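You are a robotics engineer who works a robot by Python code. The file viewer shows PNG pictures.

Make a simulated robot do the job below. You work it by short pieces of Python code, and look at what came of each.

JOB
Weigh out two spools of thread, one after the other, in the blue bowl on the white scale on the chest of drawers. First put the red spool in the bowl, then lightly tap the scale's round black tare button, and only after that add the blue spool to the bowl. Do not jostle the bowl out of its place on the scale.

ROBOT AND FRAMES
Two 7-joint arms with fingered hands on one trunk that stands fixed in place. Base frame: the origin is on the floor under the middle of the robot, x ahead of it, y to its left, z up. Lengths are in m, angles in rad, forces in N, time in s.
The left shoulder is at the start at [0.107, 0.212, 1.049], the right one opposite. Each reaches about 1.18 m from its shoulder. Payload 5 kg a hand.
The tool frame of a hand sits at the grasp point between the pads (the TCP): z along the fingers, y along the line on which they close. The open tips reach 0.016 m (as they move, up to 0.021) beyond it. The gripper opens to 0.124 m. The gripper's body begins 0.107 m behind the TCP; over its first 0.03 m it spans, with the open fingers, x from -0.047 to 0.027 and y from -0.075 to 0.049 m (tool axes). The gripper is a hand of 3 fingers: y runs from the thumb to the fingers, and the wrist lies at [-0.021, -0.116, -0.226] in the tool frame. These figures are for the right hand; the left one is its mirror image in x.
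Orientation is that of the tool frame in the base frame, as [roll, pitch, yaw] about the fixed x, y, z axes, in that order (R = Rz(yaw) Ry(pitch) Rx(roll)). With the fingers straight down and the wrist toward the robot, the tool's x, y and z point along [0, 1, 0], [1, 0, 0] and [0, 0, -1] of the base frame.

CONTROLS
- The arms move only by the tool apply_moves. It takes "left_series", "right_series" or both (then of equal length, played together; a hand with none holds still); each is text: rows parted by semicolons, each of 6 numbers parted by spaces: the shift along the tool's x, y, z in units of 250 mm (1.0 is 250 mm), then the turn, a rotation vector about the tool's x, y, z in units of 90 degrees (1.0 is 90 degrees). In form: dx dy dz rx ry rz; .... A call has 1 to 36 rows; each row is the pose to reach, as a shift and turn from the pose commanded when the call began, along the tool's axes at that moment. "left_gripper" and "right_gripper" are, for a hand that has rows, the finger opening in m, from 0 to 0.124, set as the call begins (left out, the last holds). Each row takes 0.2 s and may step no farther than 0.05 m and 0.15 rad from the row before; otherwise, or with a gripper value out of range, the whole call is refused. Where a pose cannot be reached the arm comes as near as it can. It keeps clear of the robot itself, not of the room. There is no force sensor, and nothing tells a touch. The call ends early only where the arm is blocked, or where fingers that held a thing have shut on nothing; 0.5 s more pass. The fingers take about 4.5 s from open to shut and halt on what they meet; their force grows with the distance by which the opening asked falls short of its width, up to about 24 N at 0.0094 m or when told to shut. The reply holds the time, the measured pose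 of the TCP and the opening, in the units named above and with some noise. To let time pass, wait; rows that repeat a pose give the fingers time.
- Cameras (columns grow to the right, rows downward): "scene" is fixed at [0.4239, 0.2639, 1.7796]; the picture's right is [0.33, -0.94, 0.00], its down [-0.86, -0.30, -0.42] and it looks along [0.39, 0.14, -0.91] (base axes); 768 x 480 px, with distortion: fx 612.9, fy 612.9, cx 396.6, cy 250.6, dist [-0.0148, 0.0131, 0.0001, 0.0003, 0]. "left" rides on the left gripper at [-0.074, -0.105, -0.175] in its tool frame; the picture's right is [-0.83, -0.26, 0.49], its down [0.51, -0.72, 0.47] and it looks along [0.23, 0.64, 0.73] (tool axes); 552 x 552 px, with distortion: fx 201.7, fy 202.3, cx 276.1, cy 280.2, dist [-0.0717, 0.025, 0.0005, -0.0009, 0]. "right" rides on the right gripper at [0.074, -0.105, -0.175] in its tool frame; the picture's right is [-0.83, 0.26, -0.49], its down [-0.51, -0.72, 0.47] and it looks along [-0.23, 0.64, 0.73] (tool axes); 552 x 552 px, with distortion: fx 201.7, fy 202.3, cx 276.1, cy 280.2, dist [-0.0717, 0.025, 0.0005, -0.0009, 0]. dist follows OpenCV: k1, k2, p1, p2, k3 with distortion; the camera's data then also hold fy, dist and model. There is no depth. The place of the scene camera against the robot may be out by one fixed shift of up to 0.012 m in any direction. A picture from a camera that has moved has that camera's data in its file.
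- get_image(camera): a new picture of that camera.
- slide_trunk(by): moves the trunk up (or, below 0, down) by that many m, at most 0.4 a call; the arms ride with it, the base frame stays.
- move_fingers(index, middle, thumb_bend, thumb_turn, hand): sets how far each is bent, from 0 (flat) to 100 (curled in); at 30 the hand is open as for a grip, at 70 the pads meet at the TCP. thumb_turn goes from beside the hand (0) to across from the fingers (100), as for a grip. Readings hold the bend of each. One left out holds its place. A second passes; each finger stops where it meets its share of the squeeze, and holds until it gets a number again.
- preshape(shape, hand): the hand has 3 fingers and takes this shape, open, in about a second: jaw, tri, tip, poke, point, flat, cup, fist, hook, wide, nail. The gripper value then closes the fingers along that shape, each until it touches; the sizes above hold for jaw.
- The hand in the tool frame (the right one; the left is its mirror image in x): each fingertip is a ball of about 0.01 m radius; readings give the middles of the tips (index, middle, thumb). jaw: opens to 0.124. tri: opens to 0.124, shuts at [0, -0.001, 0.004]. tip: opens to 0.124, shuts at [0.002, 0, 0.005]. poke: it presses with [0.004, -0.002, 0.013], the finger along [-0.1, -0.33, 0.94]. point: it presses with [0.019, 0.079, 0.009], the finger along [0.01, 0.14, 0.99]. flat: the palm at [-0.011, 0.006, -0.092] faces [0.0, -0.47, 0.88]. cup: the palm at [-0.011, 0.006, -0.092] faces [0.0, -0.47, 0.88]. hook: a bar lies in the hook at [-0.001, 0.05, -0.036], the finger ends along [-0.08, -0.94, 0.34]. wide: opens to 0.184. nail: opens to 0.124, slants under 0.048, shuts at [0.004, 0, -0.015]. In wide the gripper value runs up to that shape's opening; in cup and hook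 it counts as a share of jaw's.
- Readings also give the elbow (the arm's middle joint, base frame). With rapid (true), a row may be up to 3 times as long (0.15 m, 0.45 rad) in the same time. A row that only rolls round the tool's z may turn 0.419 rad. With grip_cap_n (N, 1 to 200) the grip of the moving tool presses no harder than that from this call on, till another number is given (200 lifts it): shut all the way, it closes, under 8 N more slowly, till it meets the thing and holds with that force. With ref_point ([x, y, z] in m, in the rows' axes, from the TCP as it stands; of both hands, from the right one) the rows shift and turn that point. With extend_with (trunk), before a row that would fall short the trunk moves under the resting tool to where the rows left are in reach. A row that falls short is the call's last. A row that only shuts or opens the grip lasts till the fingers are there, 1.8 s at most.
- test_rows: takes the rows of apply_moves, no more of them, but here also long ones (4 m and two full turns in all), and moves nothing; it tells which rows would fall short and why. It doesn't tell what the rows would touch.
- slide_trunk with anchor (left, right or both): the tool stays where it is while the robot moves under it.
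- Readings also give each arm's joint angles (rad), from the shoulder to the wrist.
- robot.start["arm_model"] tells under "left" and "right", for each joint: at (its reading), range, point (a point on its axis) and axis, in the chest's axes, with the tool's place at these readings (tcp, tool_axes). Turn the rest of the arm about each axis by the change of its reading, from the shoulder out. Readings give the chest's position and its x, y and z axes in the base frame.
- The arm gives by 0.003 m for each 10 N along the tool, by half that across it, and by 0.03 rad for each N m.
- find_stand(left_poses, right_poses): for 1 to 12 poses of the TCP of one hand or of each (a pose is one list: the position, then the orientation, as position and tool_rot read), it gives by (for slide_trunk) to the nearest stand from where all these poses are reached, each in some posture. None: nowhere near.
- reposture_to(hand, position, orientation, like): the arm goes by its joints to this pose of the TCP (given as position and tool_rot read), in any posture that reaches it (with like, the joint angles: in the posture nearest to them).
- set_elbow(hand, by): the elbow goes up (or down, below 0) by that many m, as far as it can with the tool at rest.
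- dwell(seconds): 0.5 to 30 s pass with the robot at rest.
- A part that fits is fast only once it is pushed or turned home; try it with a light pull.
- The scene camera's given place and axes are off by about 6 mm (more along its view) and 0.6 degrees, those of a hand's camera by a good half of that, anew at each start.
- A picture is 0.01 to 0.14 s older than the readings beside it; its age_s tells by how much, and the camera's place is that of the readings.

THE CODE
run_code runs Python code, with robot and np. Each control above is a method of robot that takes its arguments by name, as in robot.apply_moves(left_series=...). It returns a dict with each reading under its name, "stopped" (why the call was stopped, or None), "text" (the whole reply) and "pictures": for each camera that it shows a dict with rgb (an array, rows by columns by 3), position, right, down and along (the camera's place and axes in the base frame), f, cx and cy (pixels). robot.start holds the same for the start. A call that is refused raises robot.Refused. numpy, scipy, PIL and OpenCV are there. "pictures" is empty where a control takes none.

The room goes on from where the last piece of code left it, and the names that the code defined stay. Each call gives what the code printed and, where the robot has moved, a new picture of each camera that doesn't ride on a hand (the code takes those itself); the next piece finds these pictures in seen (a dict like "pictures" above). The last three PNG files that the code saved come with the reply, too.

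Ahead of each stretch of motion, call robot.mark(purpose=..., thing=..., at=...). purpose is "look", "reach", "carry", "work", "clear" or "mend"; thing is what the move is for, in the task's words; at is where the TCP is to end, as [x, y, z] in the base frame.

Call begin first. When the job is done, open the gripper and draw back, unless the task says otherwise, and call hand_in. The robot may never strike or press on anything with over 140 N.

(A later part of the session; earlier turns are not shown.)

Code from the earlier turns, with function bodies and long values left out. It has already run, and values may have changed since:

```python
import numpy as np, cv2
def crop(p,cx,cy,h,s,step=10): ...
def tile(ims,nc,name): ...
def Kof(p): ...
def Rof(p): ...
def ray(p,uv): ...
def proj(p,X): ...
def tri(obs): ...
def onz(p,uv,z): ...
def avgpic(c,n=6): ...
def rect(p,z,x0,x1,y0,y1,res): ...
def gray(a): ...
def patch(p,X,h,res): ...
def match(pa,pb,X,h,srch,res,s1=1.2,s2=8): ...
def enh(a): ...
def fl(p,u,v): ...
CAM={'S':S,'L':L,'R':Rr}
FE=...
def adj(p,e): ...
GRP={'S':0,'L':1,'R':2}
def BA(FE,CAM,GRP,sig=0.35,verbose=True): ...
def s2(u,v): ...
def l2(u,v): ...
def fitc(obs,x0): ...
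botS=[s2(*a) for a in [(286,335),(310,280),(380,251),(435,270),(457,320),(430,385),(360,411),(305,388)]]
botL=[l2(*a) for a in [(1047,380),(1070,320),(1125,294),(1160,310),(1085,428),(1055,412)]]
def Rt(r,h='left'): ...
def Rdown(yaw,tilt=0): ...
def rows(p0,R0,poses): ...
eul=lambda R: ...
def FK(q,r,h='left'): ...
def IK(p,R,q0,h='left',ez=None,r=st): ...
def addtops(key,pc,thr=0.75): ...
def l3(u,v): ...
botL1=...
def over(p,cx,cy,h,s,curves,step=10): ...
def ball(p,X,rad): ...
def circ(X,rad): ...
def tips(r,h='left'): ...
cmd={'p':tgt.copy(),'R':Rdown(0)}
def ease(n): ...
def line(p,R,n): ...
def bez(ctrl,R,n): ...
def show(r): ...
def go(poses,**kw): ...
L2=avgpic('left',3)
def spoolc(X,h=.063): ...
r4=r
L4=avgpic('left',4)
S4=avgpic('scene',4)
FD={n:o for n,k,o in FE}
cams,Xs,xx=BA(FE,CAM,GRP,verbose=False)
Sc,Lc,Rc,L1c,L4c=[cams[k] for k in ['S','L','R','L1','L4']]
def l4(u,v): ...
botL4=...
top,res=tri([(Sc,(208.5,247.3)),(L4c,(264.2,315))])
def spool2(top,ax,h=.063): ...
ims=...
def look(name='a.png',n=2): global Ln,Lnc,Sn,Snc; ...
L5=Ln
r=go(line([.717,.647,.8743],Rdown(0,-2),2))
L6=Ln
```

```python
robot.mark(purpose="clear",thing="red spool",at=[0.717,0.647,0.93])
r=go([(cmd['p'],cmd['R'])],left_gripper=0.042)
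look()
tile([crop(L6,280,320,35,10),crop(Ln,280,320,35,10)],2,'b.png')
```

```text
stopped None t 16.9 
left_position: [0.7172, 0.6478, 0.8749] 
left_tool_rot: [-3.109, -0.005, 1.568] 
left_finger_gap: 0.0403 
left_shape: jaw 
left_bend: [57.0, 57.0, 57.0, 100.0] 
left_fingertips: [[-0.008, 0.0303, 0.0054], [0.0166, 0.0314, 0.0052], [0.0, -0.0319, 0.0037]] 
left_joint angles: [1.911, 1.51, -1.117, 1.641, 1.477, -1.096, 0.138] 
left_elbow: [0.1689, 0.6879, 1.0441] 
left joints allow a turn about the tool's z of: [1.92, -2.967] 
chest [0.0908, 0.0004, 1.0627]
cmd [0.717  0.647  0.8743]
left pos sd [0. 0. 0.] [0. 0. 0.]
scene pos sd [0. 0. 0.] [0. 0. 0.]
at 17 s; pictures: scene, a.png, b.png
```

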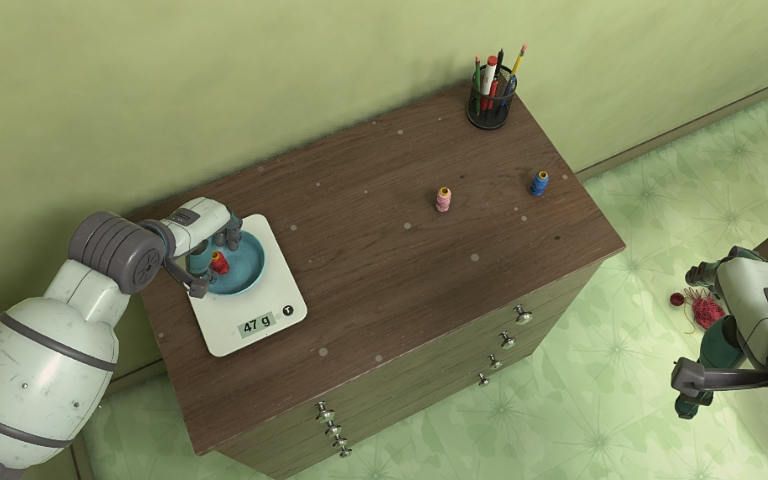

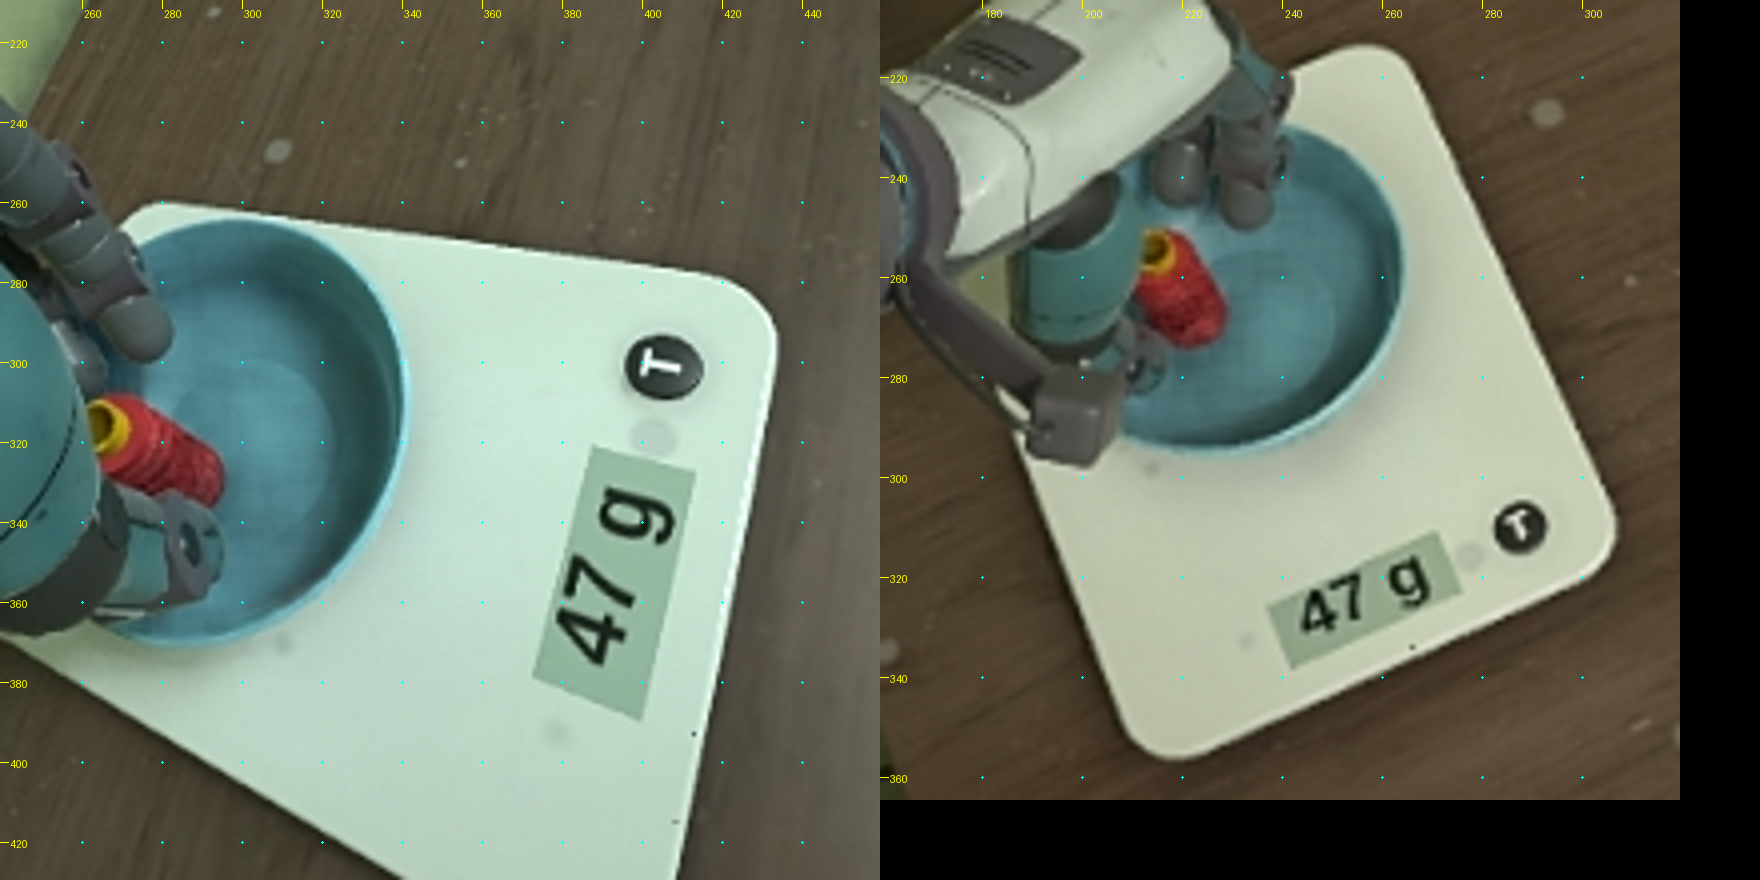

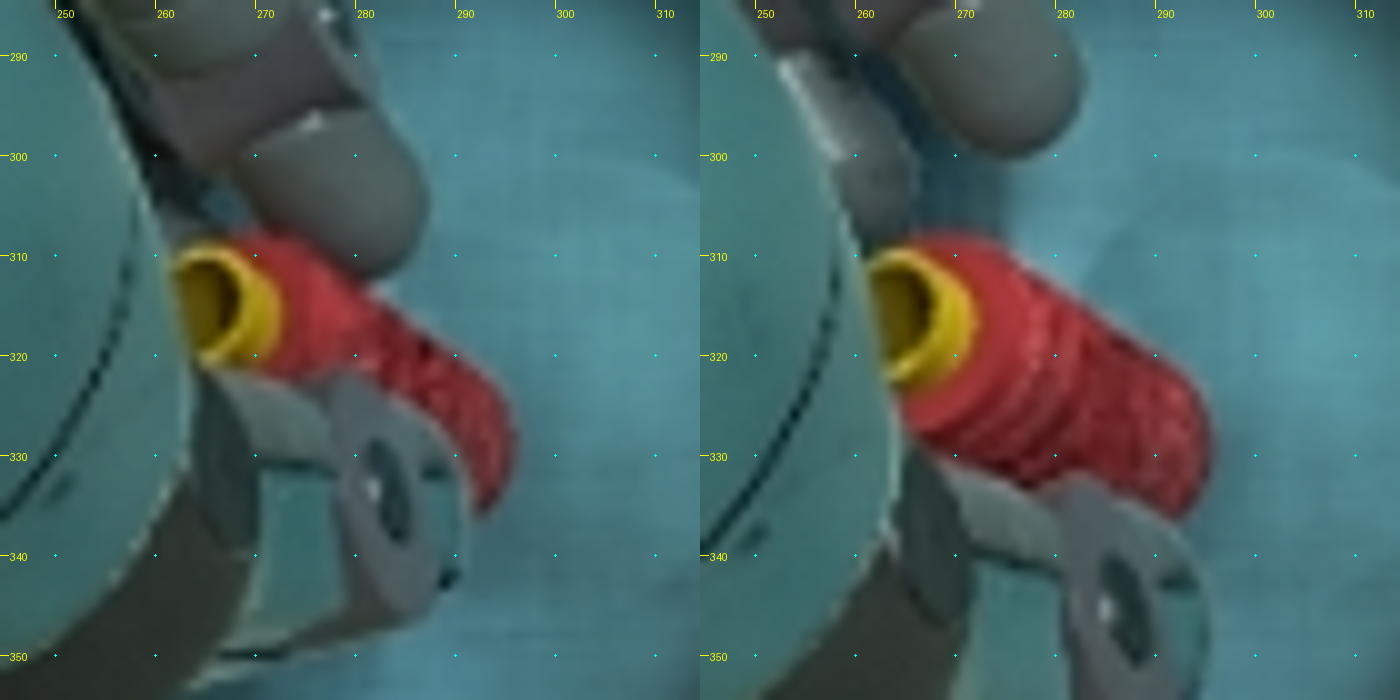

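```python
robot.mark(purpose="reach",thing="tare button",at=[0.686,0.5295,0.845])
path=bez([[.717,.647,.975],[.712,.62,.965],[.686,.5295,.965],[.686,.5295,.875]],Rdown(0,0),13)
for p,_ in path: print(p)
r=go(path)
r=robot.preshape(shape="poke",hand="left");show(r)
print(tips(r))
look()
tile([over(Lnc,285,320,60,8,[ball(Lnc,t,.01) for t in tips(r)]+[circ([.687,.5248,.8212],.009)]),over(Snc,260,300,60,8,[ball(Snc,t,.01) for t in tips(r)]+[circ([.687,.5248,.8212],.009)])],2,'b.png')
```

```text
[0.717  0.647  0.8782]
[0.717  0.6467 0.889 ]
[0.7167 0.6456 0.9054]
[0.7159 0.6417 0.9259]
[0.7131 0.6301 0.9465]
[0.7073 0.6073 0.9561]
[0.7006 0.5821 0.9526]
[0.6945 0.5598 0.941 ]
[0.69   0.5435 0.9241]
[0.6873 0.5342 0.9056]
[0.6863 0.5305 0.8896]
[0.686  0.5296 0.8789]
[0.686  0.5295 0.875 ]
stopped None t 20.0 
left_position: [0.6861, 0.5299, 0.8753] 
left_tool_rot: [3.14, 0.003, 1.571] 
left_finger_gap: 0.041 
left_shape: jaw 
left_bend: [56.0, 57.0, 57.0, 100.0] 
left_fingertips: [[-0.008, 0.0303, 0.0054], [0.0166, 0.0314, 0.0052], [0.0, -0.0319, 0.0037]] 
left_joint angles: [1.838, 1.55, -1.061, 1.951, 1.34, -1.084, 0.454] 
left_elbow: [0.152, 0.6883, 1.0495] 
left joints allow a turn about the tool's z of: [3.316, -1.396] 
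chest [0.091, 0.0004, 1.0627]
cmd [0.686  0.5295 0.875 ]
stopped None t 21.6 
left_position: [0.6861, 0.5301, 0.8757] 
left_tool_rot: [3.138, 0.003, 1.571] 
left_finger_gap: 0.0 
left_shape: poke 
left_bend: [70.0, 91.0, 100.0, 95.0] 
left_fingertips: [[-0.0041, 0.0055, 0.005], [0.0133, -0.0028, -0.0538], [-0.0132, -0.0006, -0.0477]] 
left_joint angles: [1.838, 1.552, -1.059, 1.951, 1.34, -1.084, 0.452] 
left_elbow: [0.152, 0.6883, 1.0495] 
chest [0.0907, 0.0004, 1.0627]
[[0.6916 0.526  0.8707]
 [0.6831 0.5436 0.9294]
 [0.6853 0.517  0.9234]]
left pos sd [0. 0. 0.] [0. 0. 0.]
scene pos sd [0. 0. 0.] [0. 0. 0.]
at 22 s; pictures: scene, a.png, b.png
```

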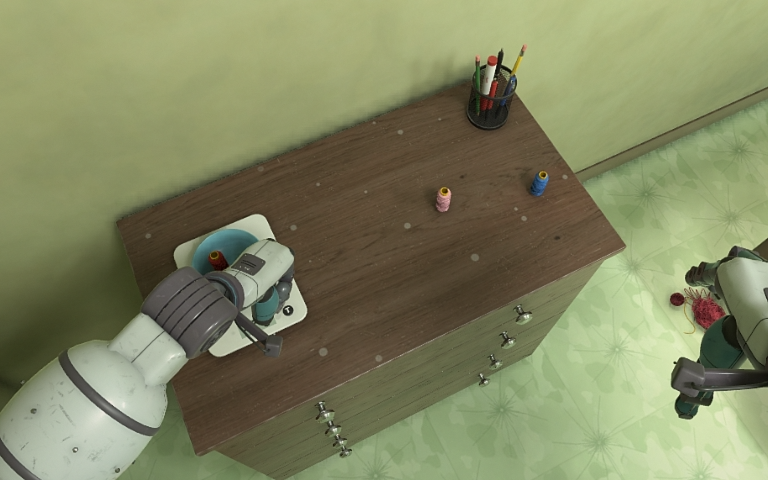

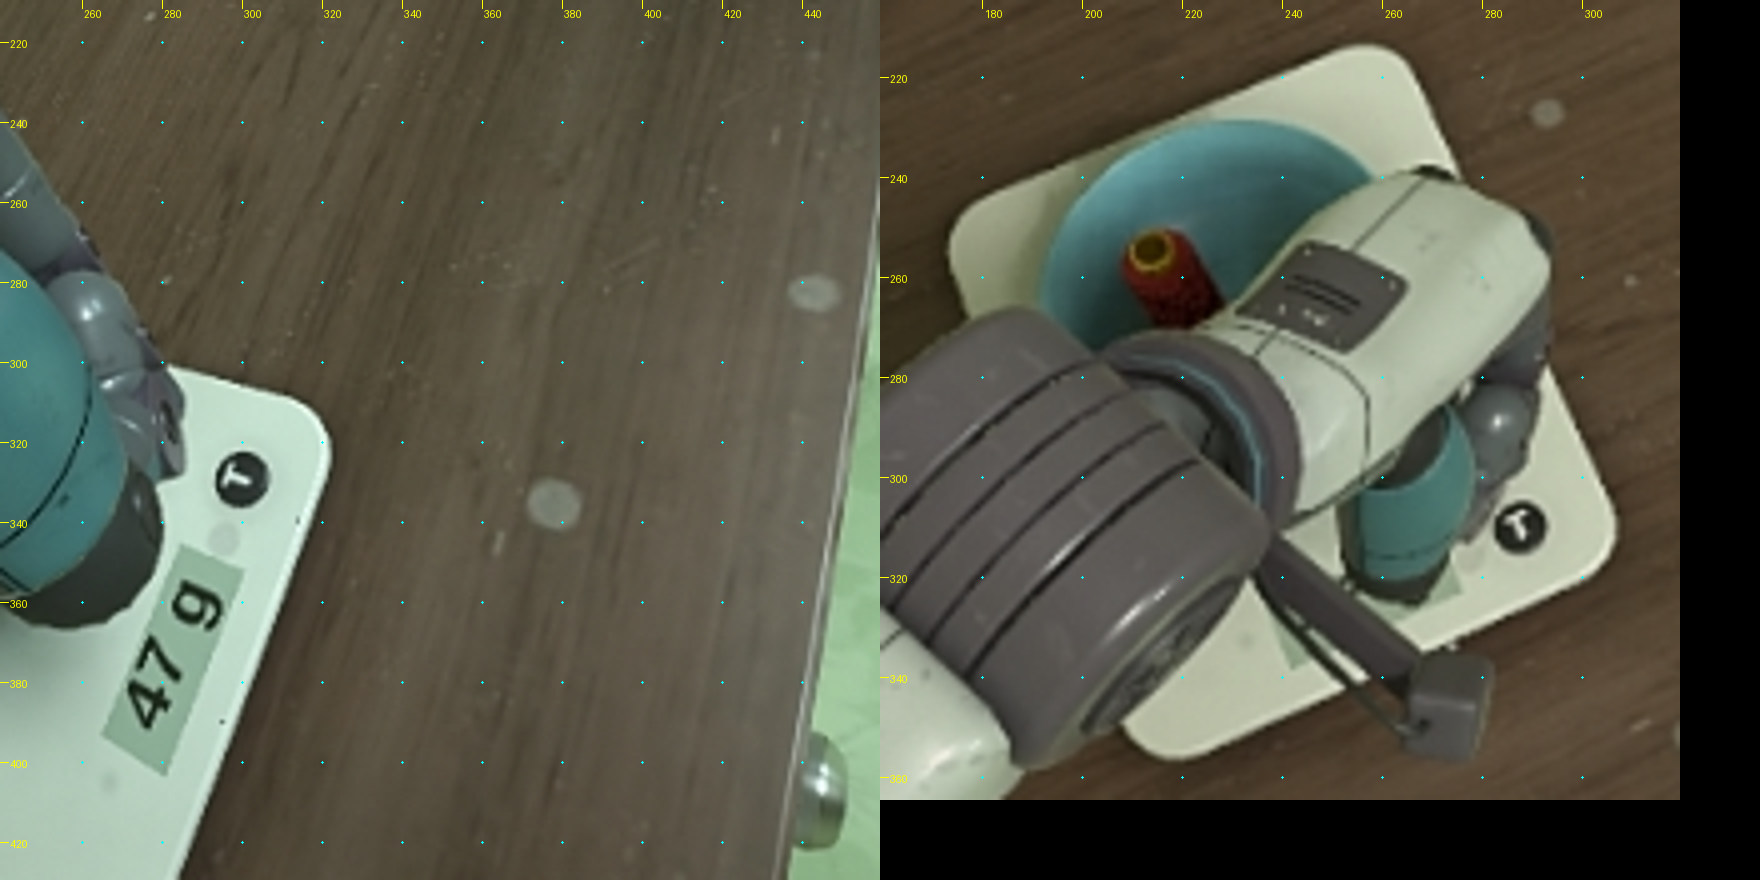

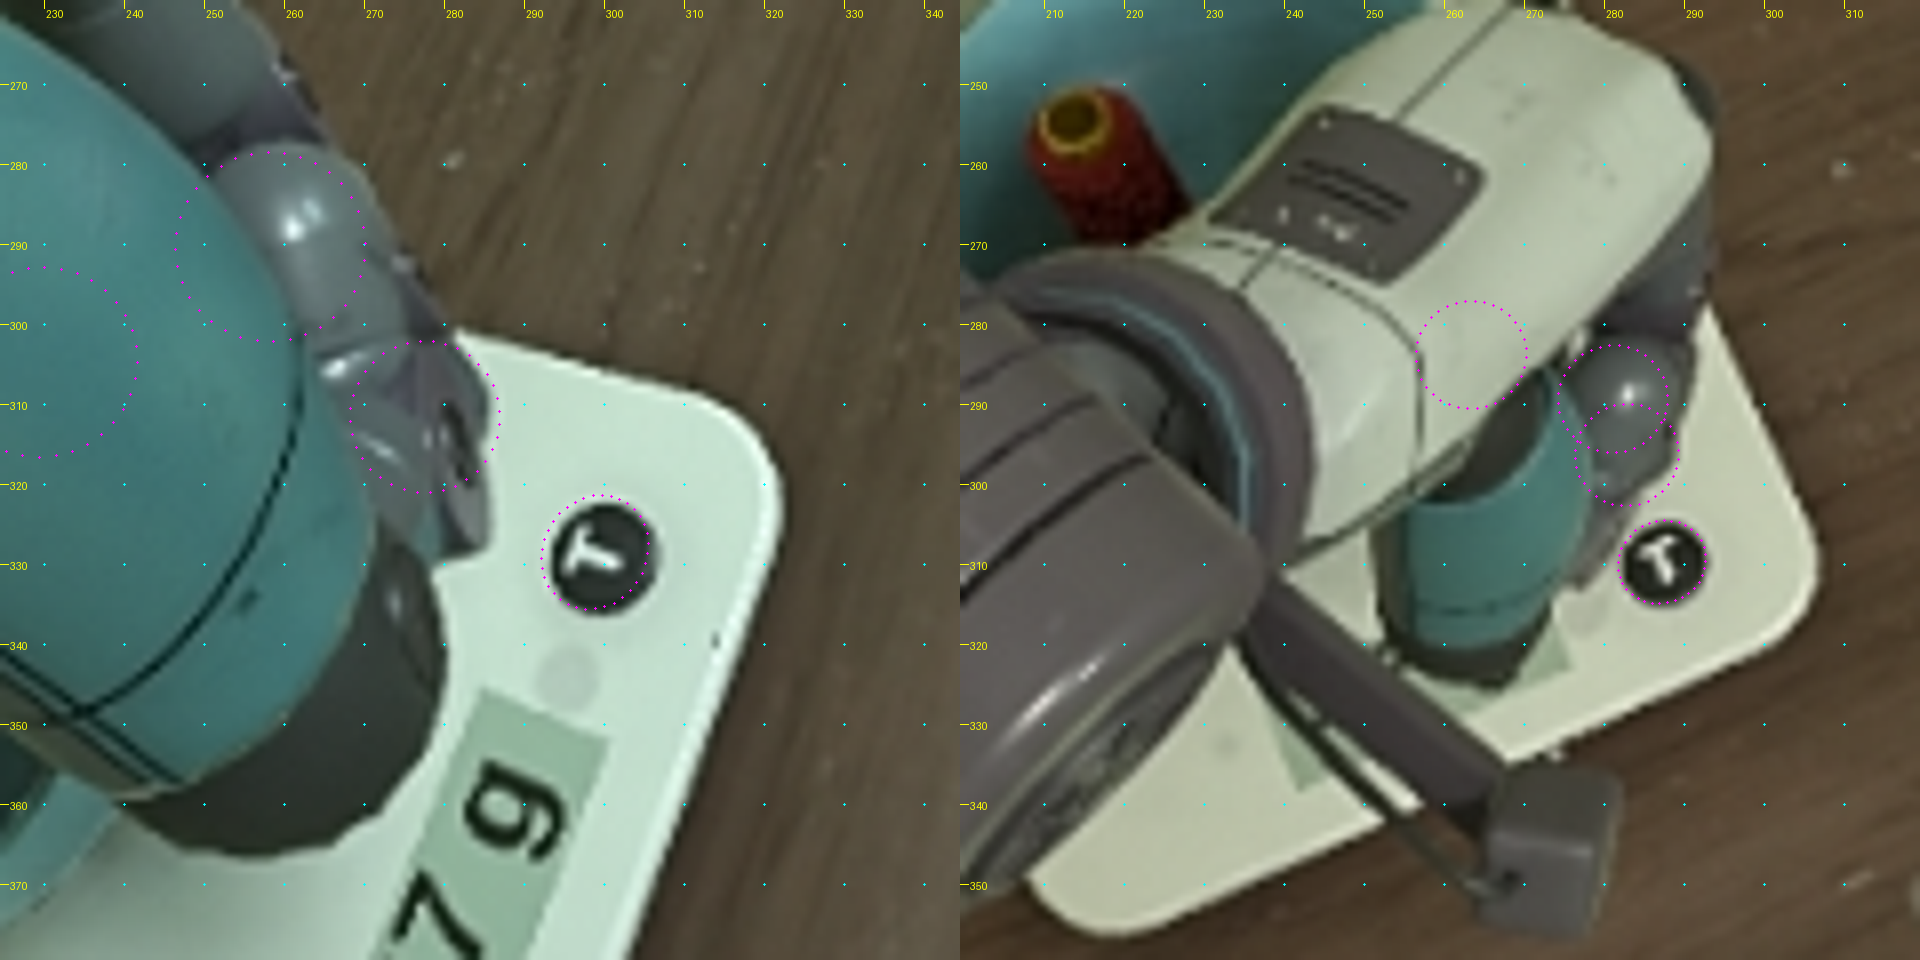

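```python
robot.mark(purpose="work",thing="tare button",at=[0.683,0.5283,0.8322])
R=Rdown(0)
path=[(np.array(p),R) for p in [(.6855,.5293,.871),(.6845,.5289,.861),(.6835,.5285,.850),(.683,.5283,.842),(.683,.5283,.8375),(.683,.5283,.8345),(.683,.5283,.8322)]]
r=go(path)
Ln=avgpic('left',1);Lnc=adj(Ln,xx[6:12]);Sn=avgpic('scene',1);Snc=adj(Sn,xx[:6])
print(tips(r))
tile([over(Lnc,285,340,60,8,[circ([.687,.5248,.8212],.009)]),over(Snc,280,305,40,12,[ball(Snc,tips(r)[0],.009)])],2,'b.png')
```

```text
stopped None t 23.4 
left_position: [0.6832, 0.5282, 0.8333] 
left_tool_rot: [3.138, 0.003, 1.571] 
left_finger_gap: 0.0 
left_shape: poke 
left_bend: [71.0, 93.0, 100.0, 100.0] 
left_fingertips: [[-0.0042, 0.0013, 0.0043], [0.0133, -0.0045, -0.0568], [-0.0083, -0.0047, -0.0498]] 
left_joint angles: [1.775, 1.564, -1.093, 1.965, 1.293, -0.998, 0.483] 
left_elbow: [0.1422, 0.6906, 1.0481] 
left joints allow a turn about the tool's z of: [3.316, -2.443] 
chest [0.0906, 0.0003, 1.0627]
cmd [0.683  0.5283 0.8322]
left pos sd [0. 0. 0.] [0. 0. 0.]
scene pos sd [0. 0. 0.] [0. 0. 0.]
[[0.6845 0.524  0.829 ]
 [0.6785 0.5417 0.89  ]
 [0.6783 0.52   0.8831]]
at 23 s; pictures: scene, b.png
```

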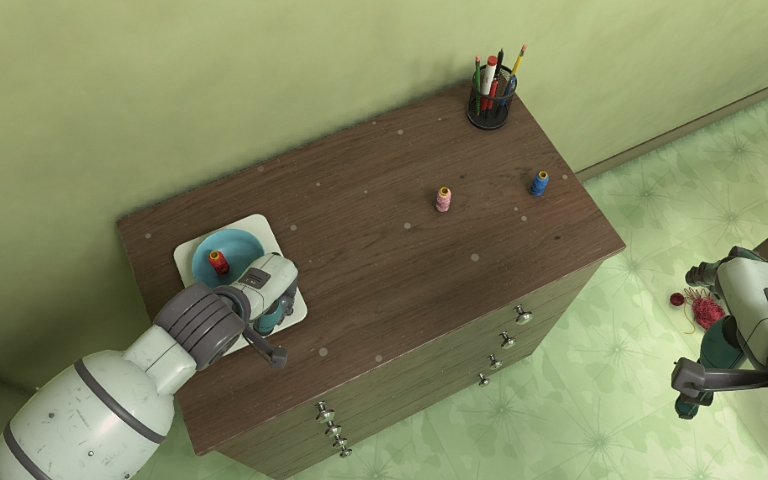

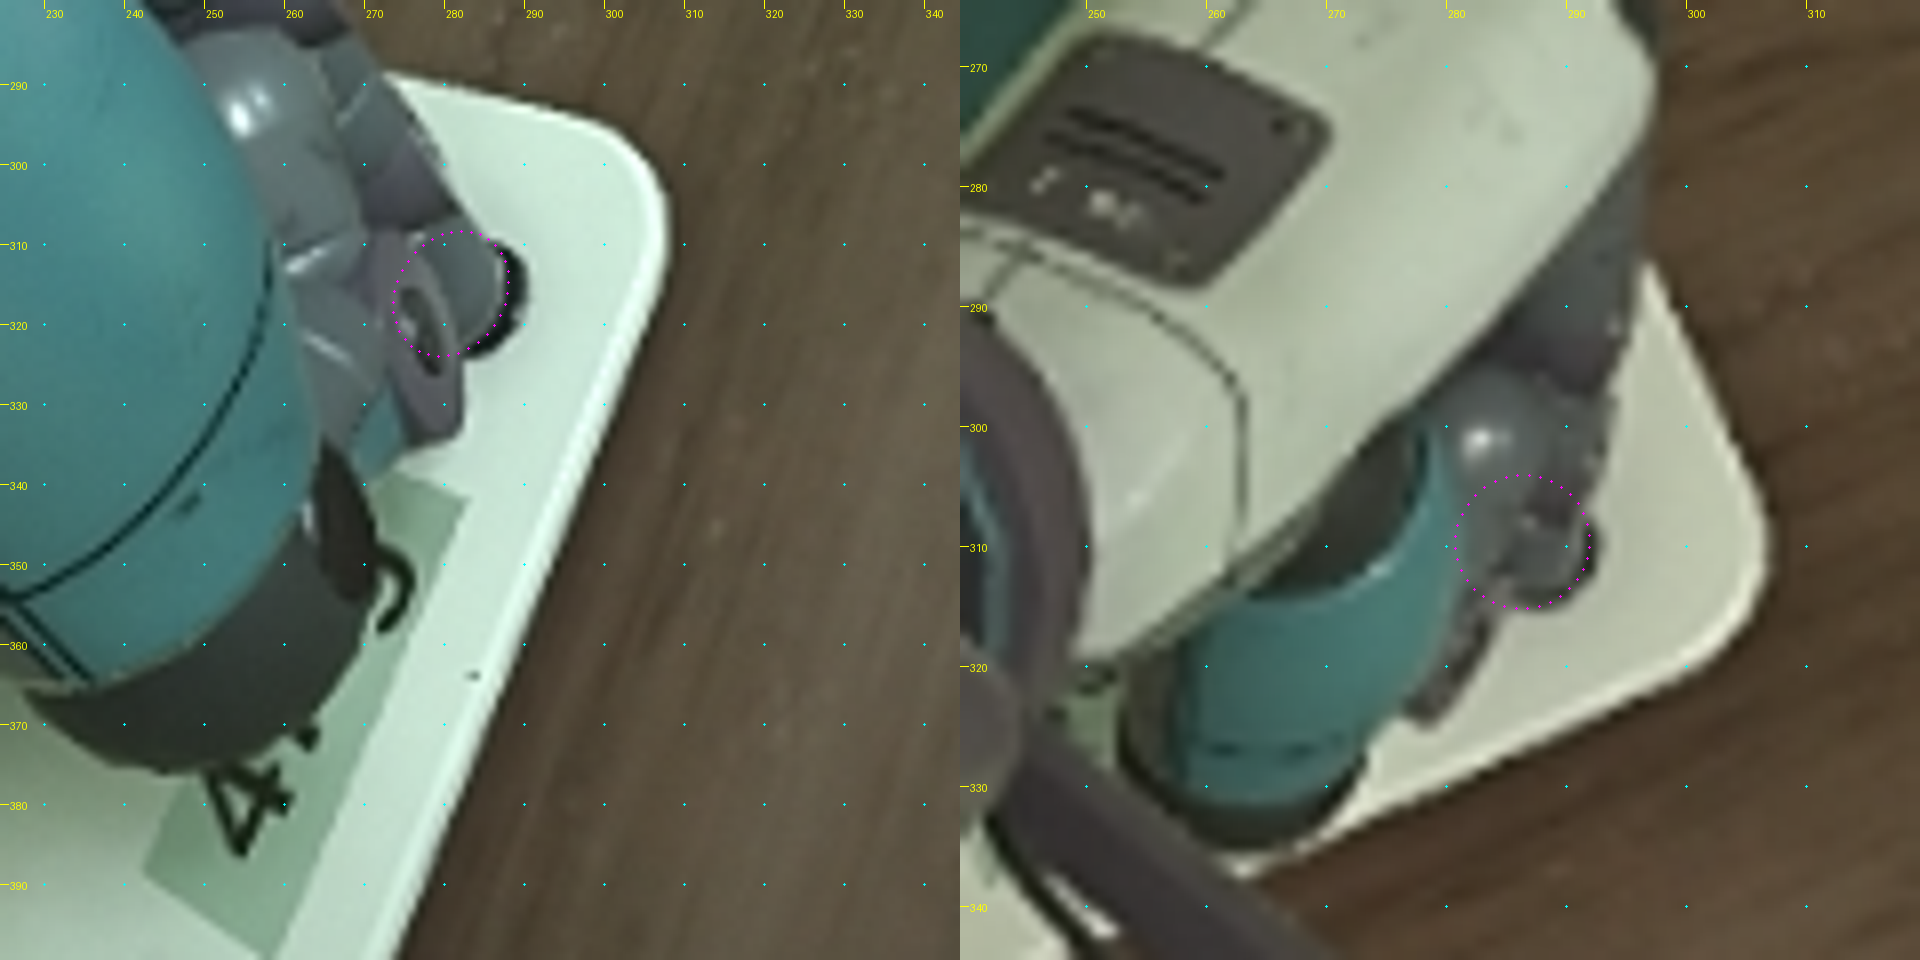

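```python
Lp=Ln
r=go([(np.array([.6832,.5283,.8305]),R)])
Ln=avgpic('left',1);Lnc=adj(Ln,xx[6:12])
print(tips(r))
tile([crop(Lp,285,340,60,8),crop(Ln,285,340,60,8)],2,'b.png')
```

```text
stopped None t 24.1 
left_position: [0.6824, 0.5278, 0.8335] 
left_tool_rot: [3.136, 0.004, 1.572] 
left_finger_gap: 0.0 
left_shape: poke 
left_bend: [71.0, 93.0, 100.0, 100.0] 
left_fingertips: [[-0.0045, -0.0005, 0.0042], [0.0133, -0.0045, -0.0568], [-0.0087, -0.0051, -0.0488]] 
left_joint angles: [1.773, 1.564, -1.093, 1.965, 1.293, -0.995, 0.483] 
left_elbow: [0.1422, 0.6906, 1.0481] 
left joints allow a turn about the tool's z of: [3.316, -2.443] 
chest [0.0905, 0.0002, 1.0627]
cmd [0.6832 0.5283 0.8305]
left pos sd [0. 0. 0.] [0. 0. 0.]
[[0.6819 0.5233 0.8293]
 [0.6776 0.5413 0.8902]
 [0.677  0.5193 0.8823]]
at 24 s; pictures: scene, b.png
```

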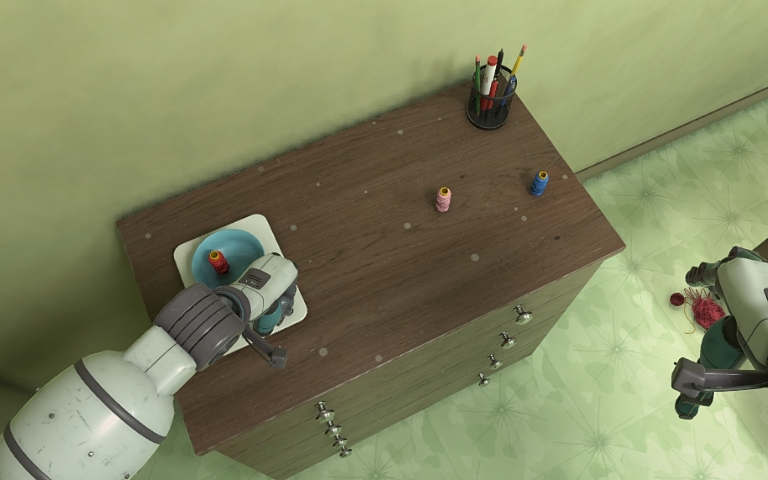

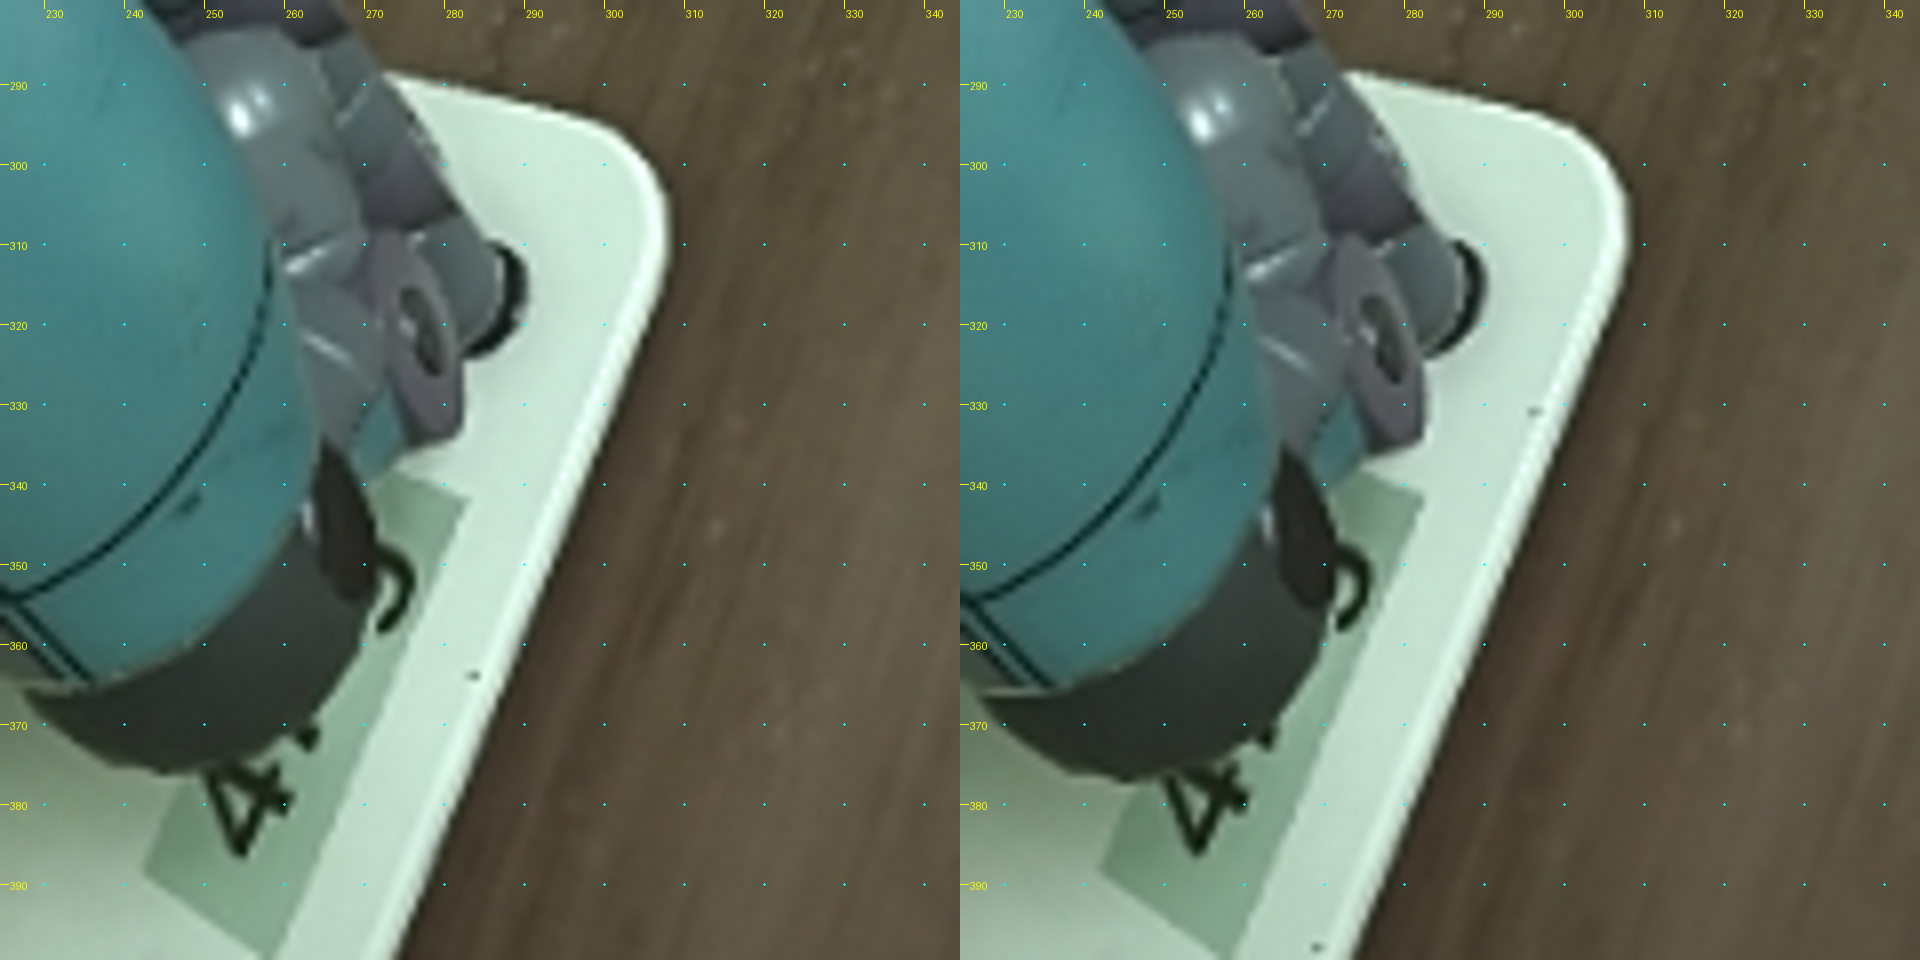

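```python
robot.mark(purpose="clear",thing="tare button",at=[0.686,0.526,0.89])
r=go(bez([[.6832,.5283,.86],[.686,.526,.89]],R,4))
look()
```

```text
stopped None t 25.4 
left_position: [0.686, 0.5258, 0.8907] 
left_tool_rot: [3.138, 0.004, 1.572] 
left_finger_gap: 0.0 
left_shape: poke 
left_bend: [71.0, 93.0, 100.0, 100.0] 
left_fingertips: [[-0.0054, 0.0011, 0.0041], [0.0133, -0.0045, -0.0568], [-0.0077, -0.0035, -0.05]] 
left_joint angles: [1.822, 1.545, -1.009, 1.953, 1.349, -1.121, 0.454] 
left_elbow: [0.1533, 0.6867, 1.0524] 
left joints allow a turn about the tool's z of: [3.316, -1.396] 
chest [0.0908, 0.0004, 1.0627]
cmd [0.686 0.526 0.89 ]
left pos sd [0. 0. 0.] [0. 0. 0.]
scene pos sd [0. 0. 0.] [0. 0. 0.]
at 25 s; pictures: scene, a.png
```

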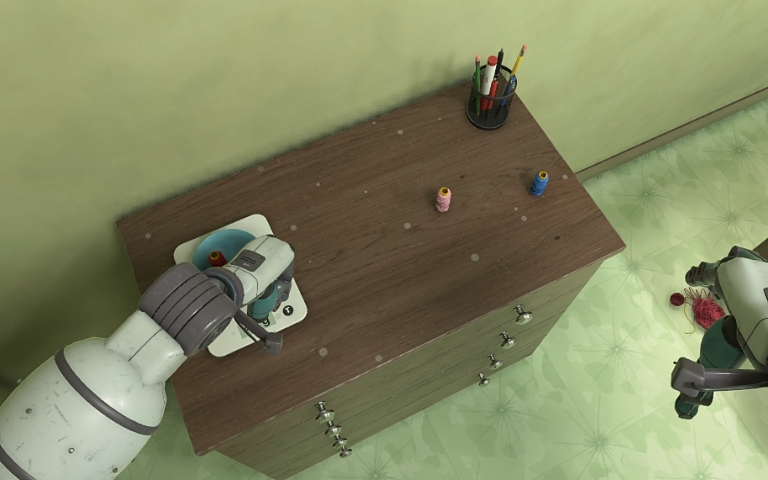

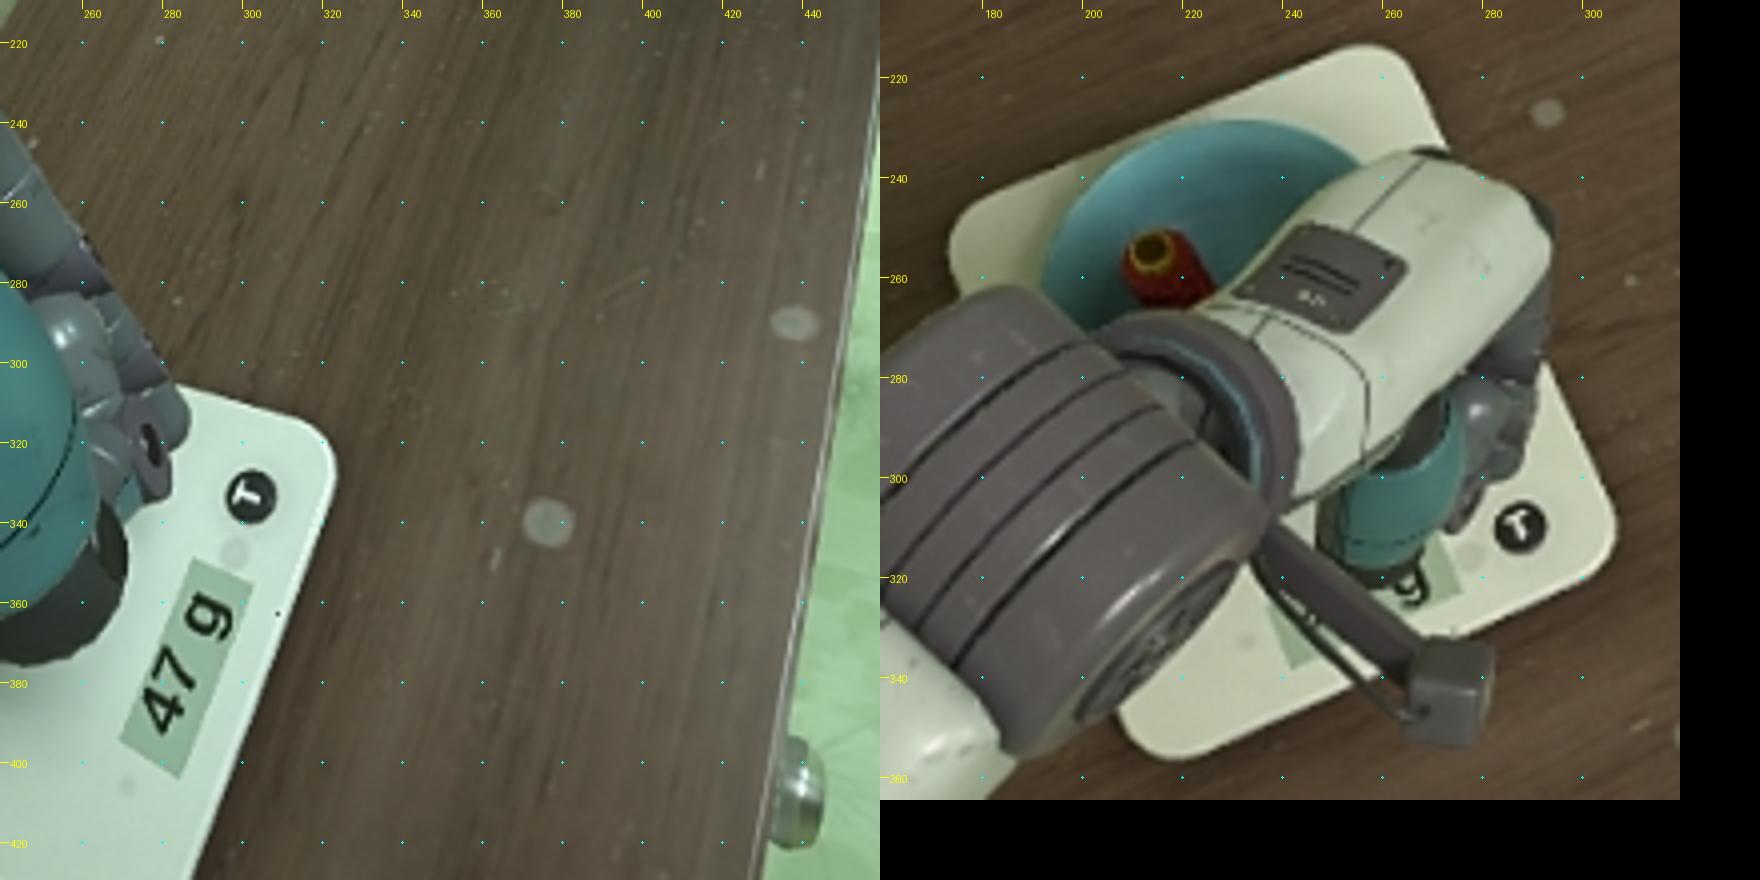

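```python
r=robot.dwell(seconds=1.5);show(r)
look()
```

```text
stopped None t 26.9 
left_position: [0.686, 0.5257, 0.8908] 
left_tool_rot: [3.138, 0.004, 1.572] 
left_finger_gap: 0.0 
left_shape: poke 
left_bend: [71.0, 93.0, 100.0, 100.0] 
left_fingertips: [[-0.0042, 0.0015, 0.0042], [0.0133, -0.0045, -0.0568], [-0.008, -0.0052, -0.05]] 
left_joint angles: [1.822, 1.543, -1.009, 1.953, 1.351, -1.121, 0.452] 
left_elbow: [0.1538, 0.6881, 1.0505] 
chest [0.0908, 0.0004, 1.0627]
left pos sd [0. 0. 0.] [0. 0. 0.]
scene pos sd [0. 0. 0.] [0. 0. 0.]
at 27 s; pictures: scene, a.png
```

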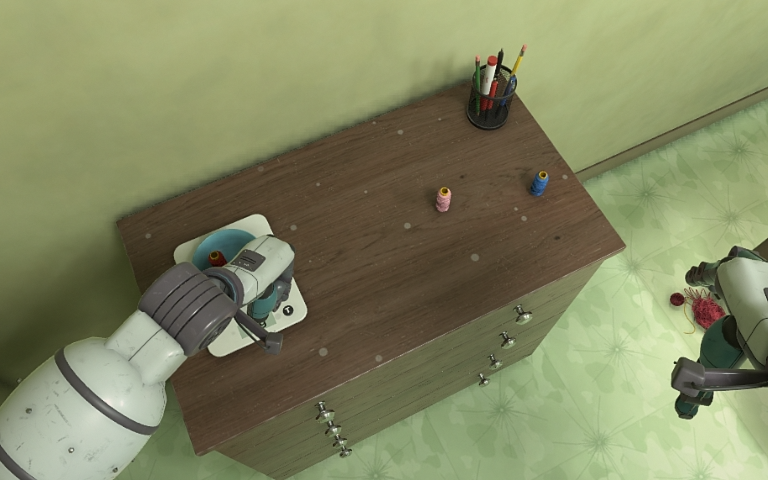

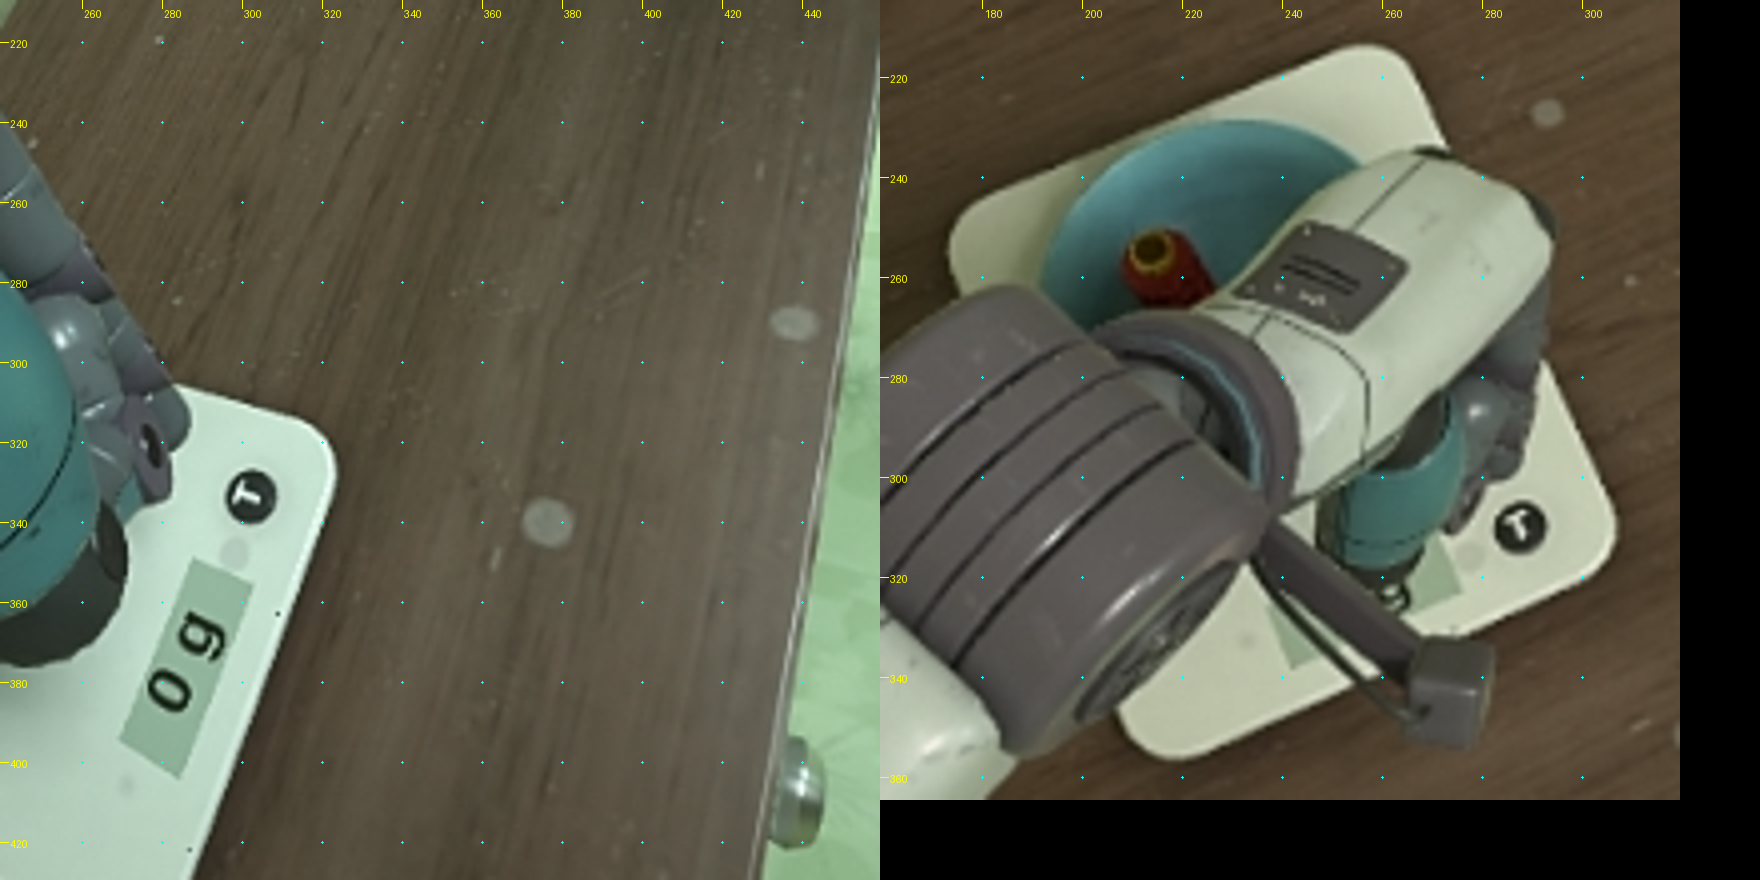

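```python
Rb=Rdown(-10)
off=np.array([0.0035,0.0,0])   # spool axis in the tool frame when gripped
gb=np.array([1.0515,.1876,.849])-Rb@off
path=bez([[.70,.51,.97],[.87,.355,.97],gb+[-.01,.01,.15],gb+[0,0,.07]],Rb,19)
t=robot.test_rows(left_series=rows(cmd['p'],cmd['R'],path+[(gb,Rb)]))['text'];print(t,gb)
if 'every row is in reach' in t:
    robot.mark(purpose="reach",thing="blue spool",at=[float(v) for v in gb])
    r=robot.preshape(shape="jaw",hand="left")
    r=go(path,left_gripper=0.07)
    r7=r;L7=avgpic('left',3);L7c=adj(L7,xx[6:12]);Sn=avgpic('scene',2);Snc=adj(Sn,xx[:6])
    tile([over(L7c,285,325,60,8,[ball(L7c,t,.009) for t in tips(r)]+spool2(Xs['blue'],[0,0,-1])),over(Snc,545,175,60,8,[ball(Snc,t,.009) for t in tips(r)])],2,'a.png')
```

```text
every row is in reach
left fingertips at the last pose, as now bent (base frame): [[1.051, 0.18, 0.845], [1.049, 0.198, 0.906], [1.045, 0.177, 0.899]] [1.0509 0.1842 0.849 ]
stopped None t 32.0 
left_position: [1.0515, 0.1848, 0.9186] 
left_tool_rot: [-3.138, 0.0, 1.401] 
left_finger_gap: 0.0707 
left_shape: jaw 
left_bend: [47.0, 47.0, 47.0, 100.0] 
left_fingertips: [[-0.0074, 0.0452, 0.0048], [0.0152, 0.0447, 0.005], [0.0001, -0.0459, 0.0032]] 
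left_joint angles: [2.14, 0.461, -1.119, 1.016, 1.072, -1.257, 0.326] 
left_elbow: [0.5504, 0.3949, 1.0271] 
left joints allow a turn about the tool's z of: [0.873, -1.571] 
chest [0.091, 0.0005, 1.0628]
cmd [1.0509 0.1842 0.919 ]
left pos sd [0. 0. 0.] [0. 0. 0.]
scene pos sd [0. 0. 0.] [0. 0. 0.]
at 32 s; pictures: scene, a.png
```

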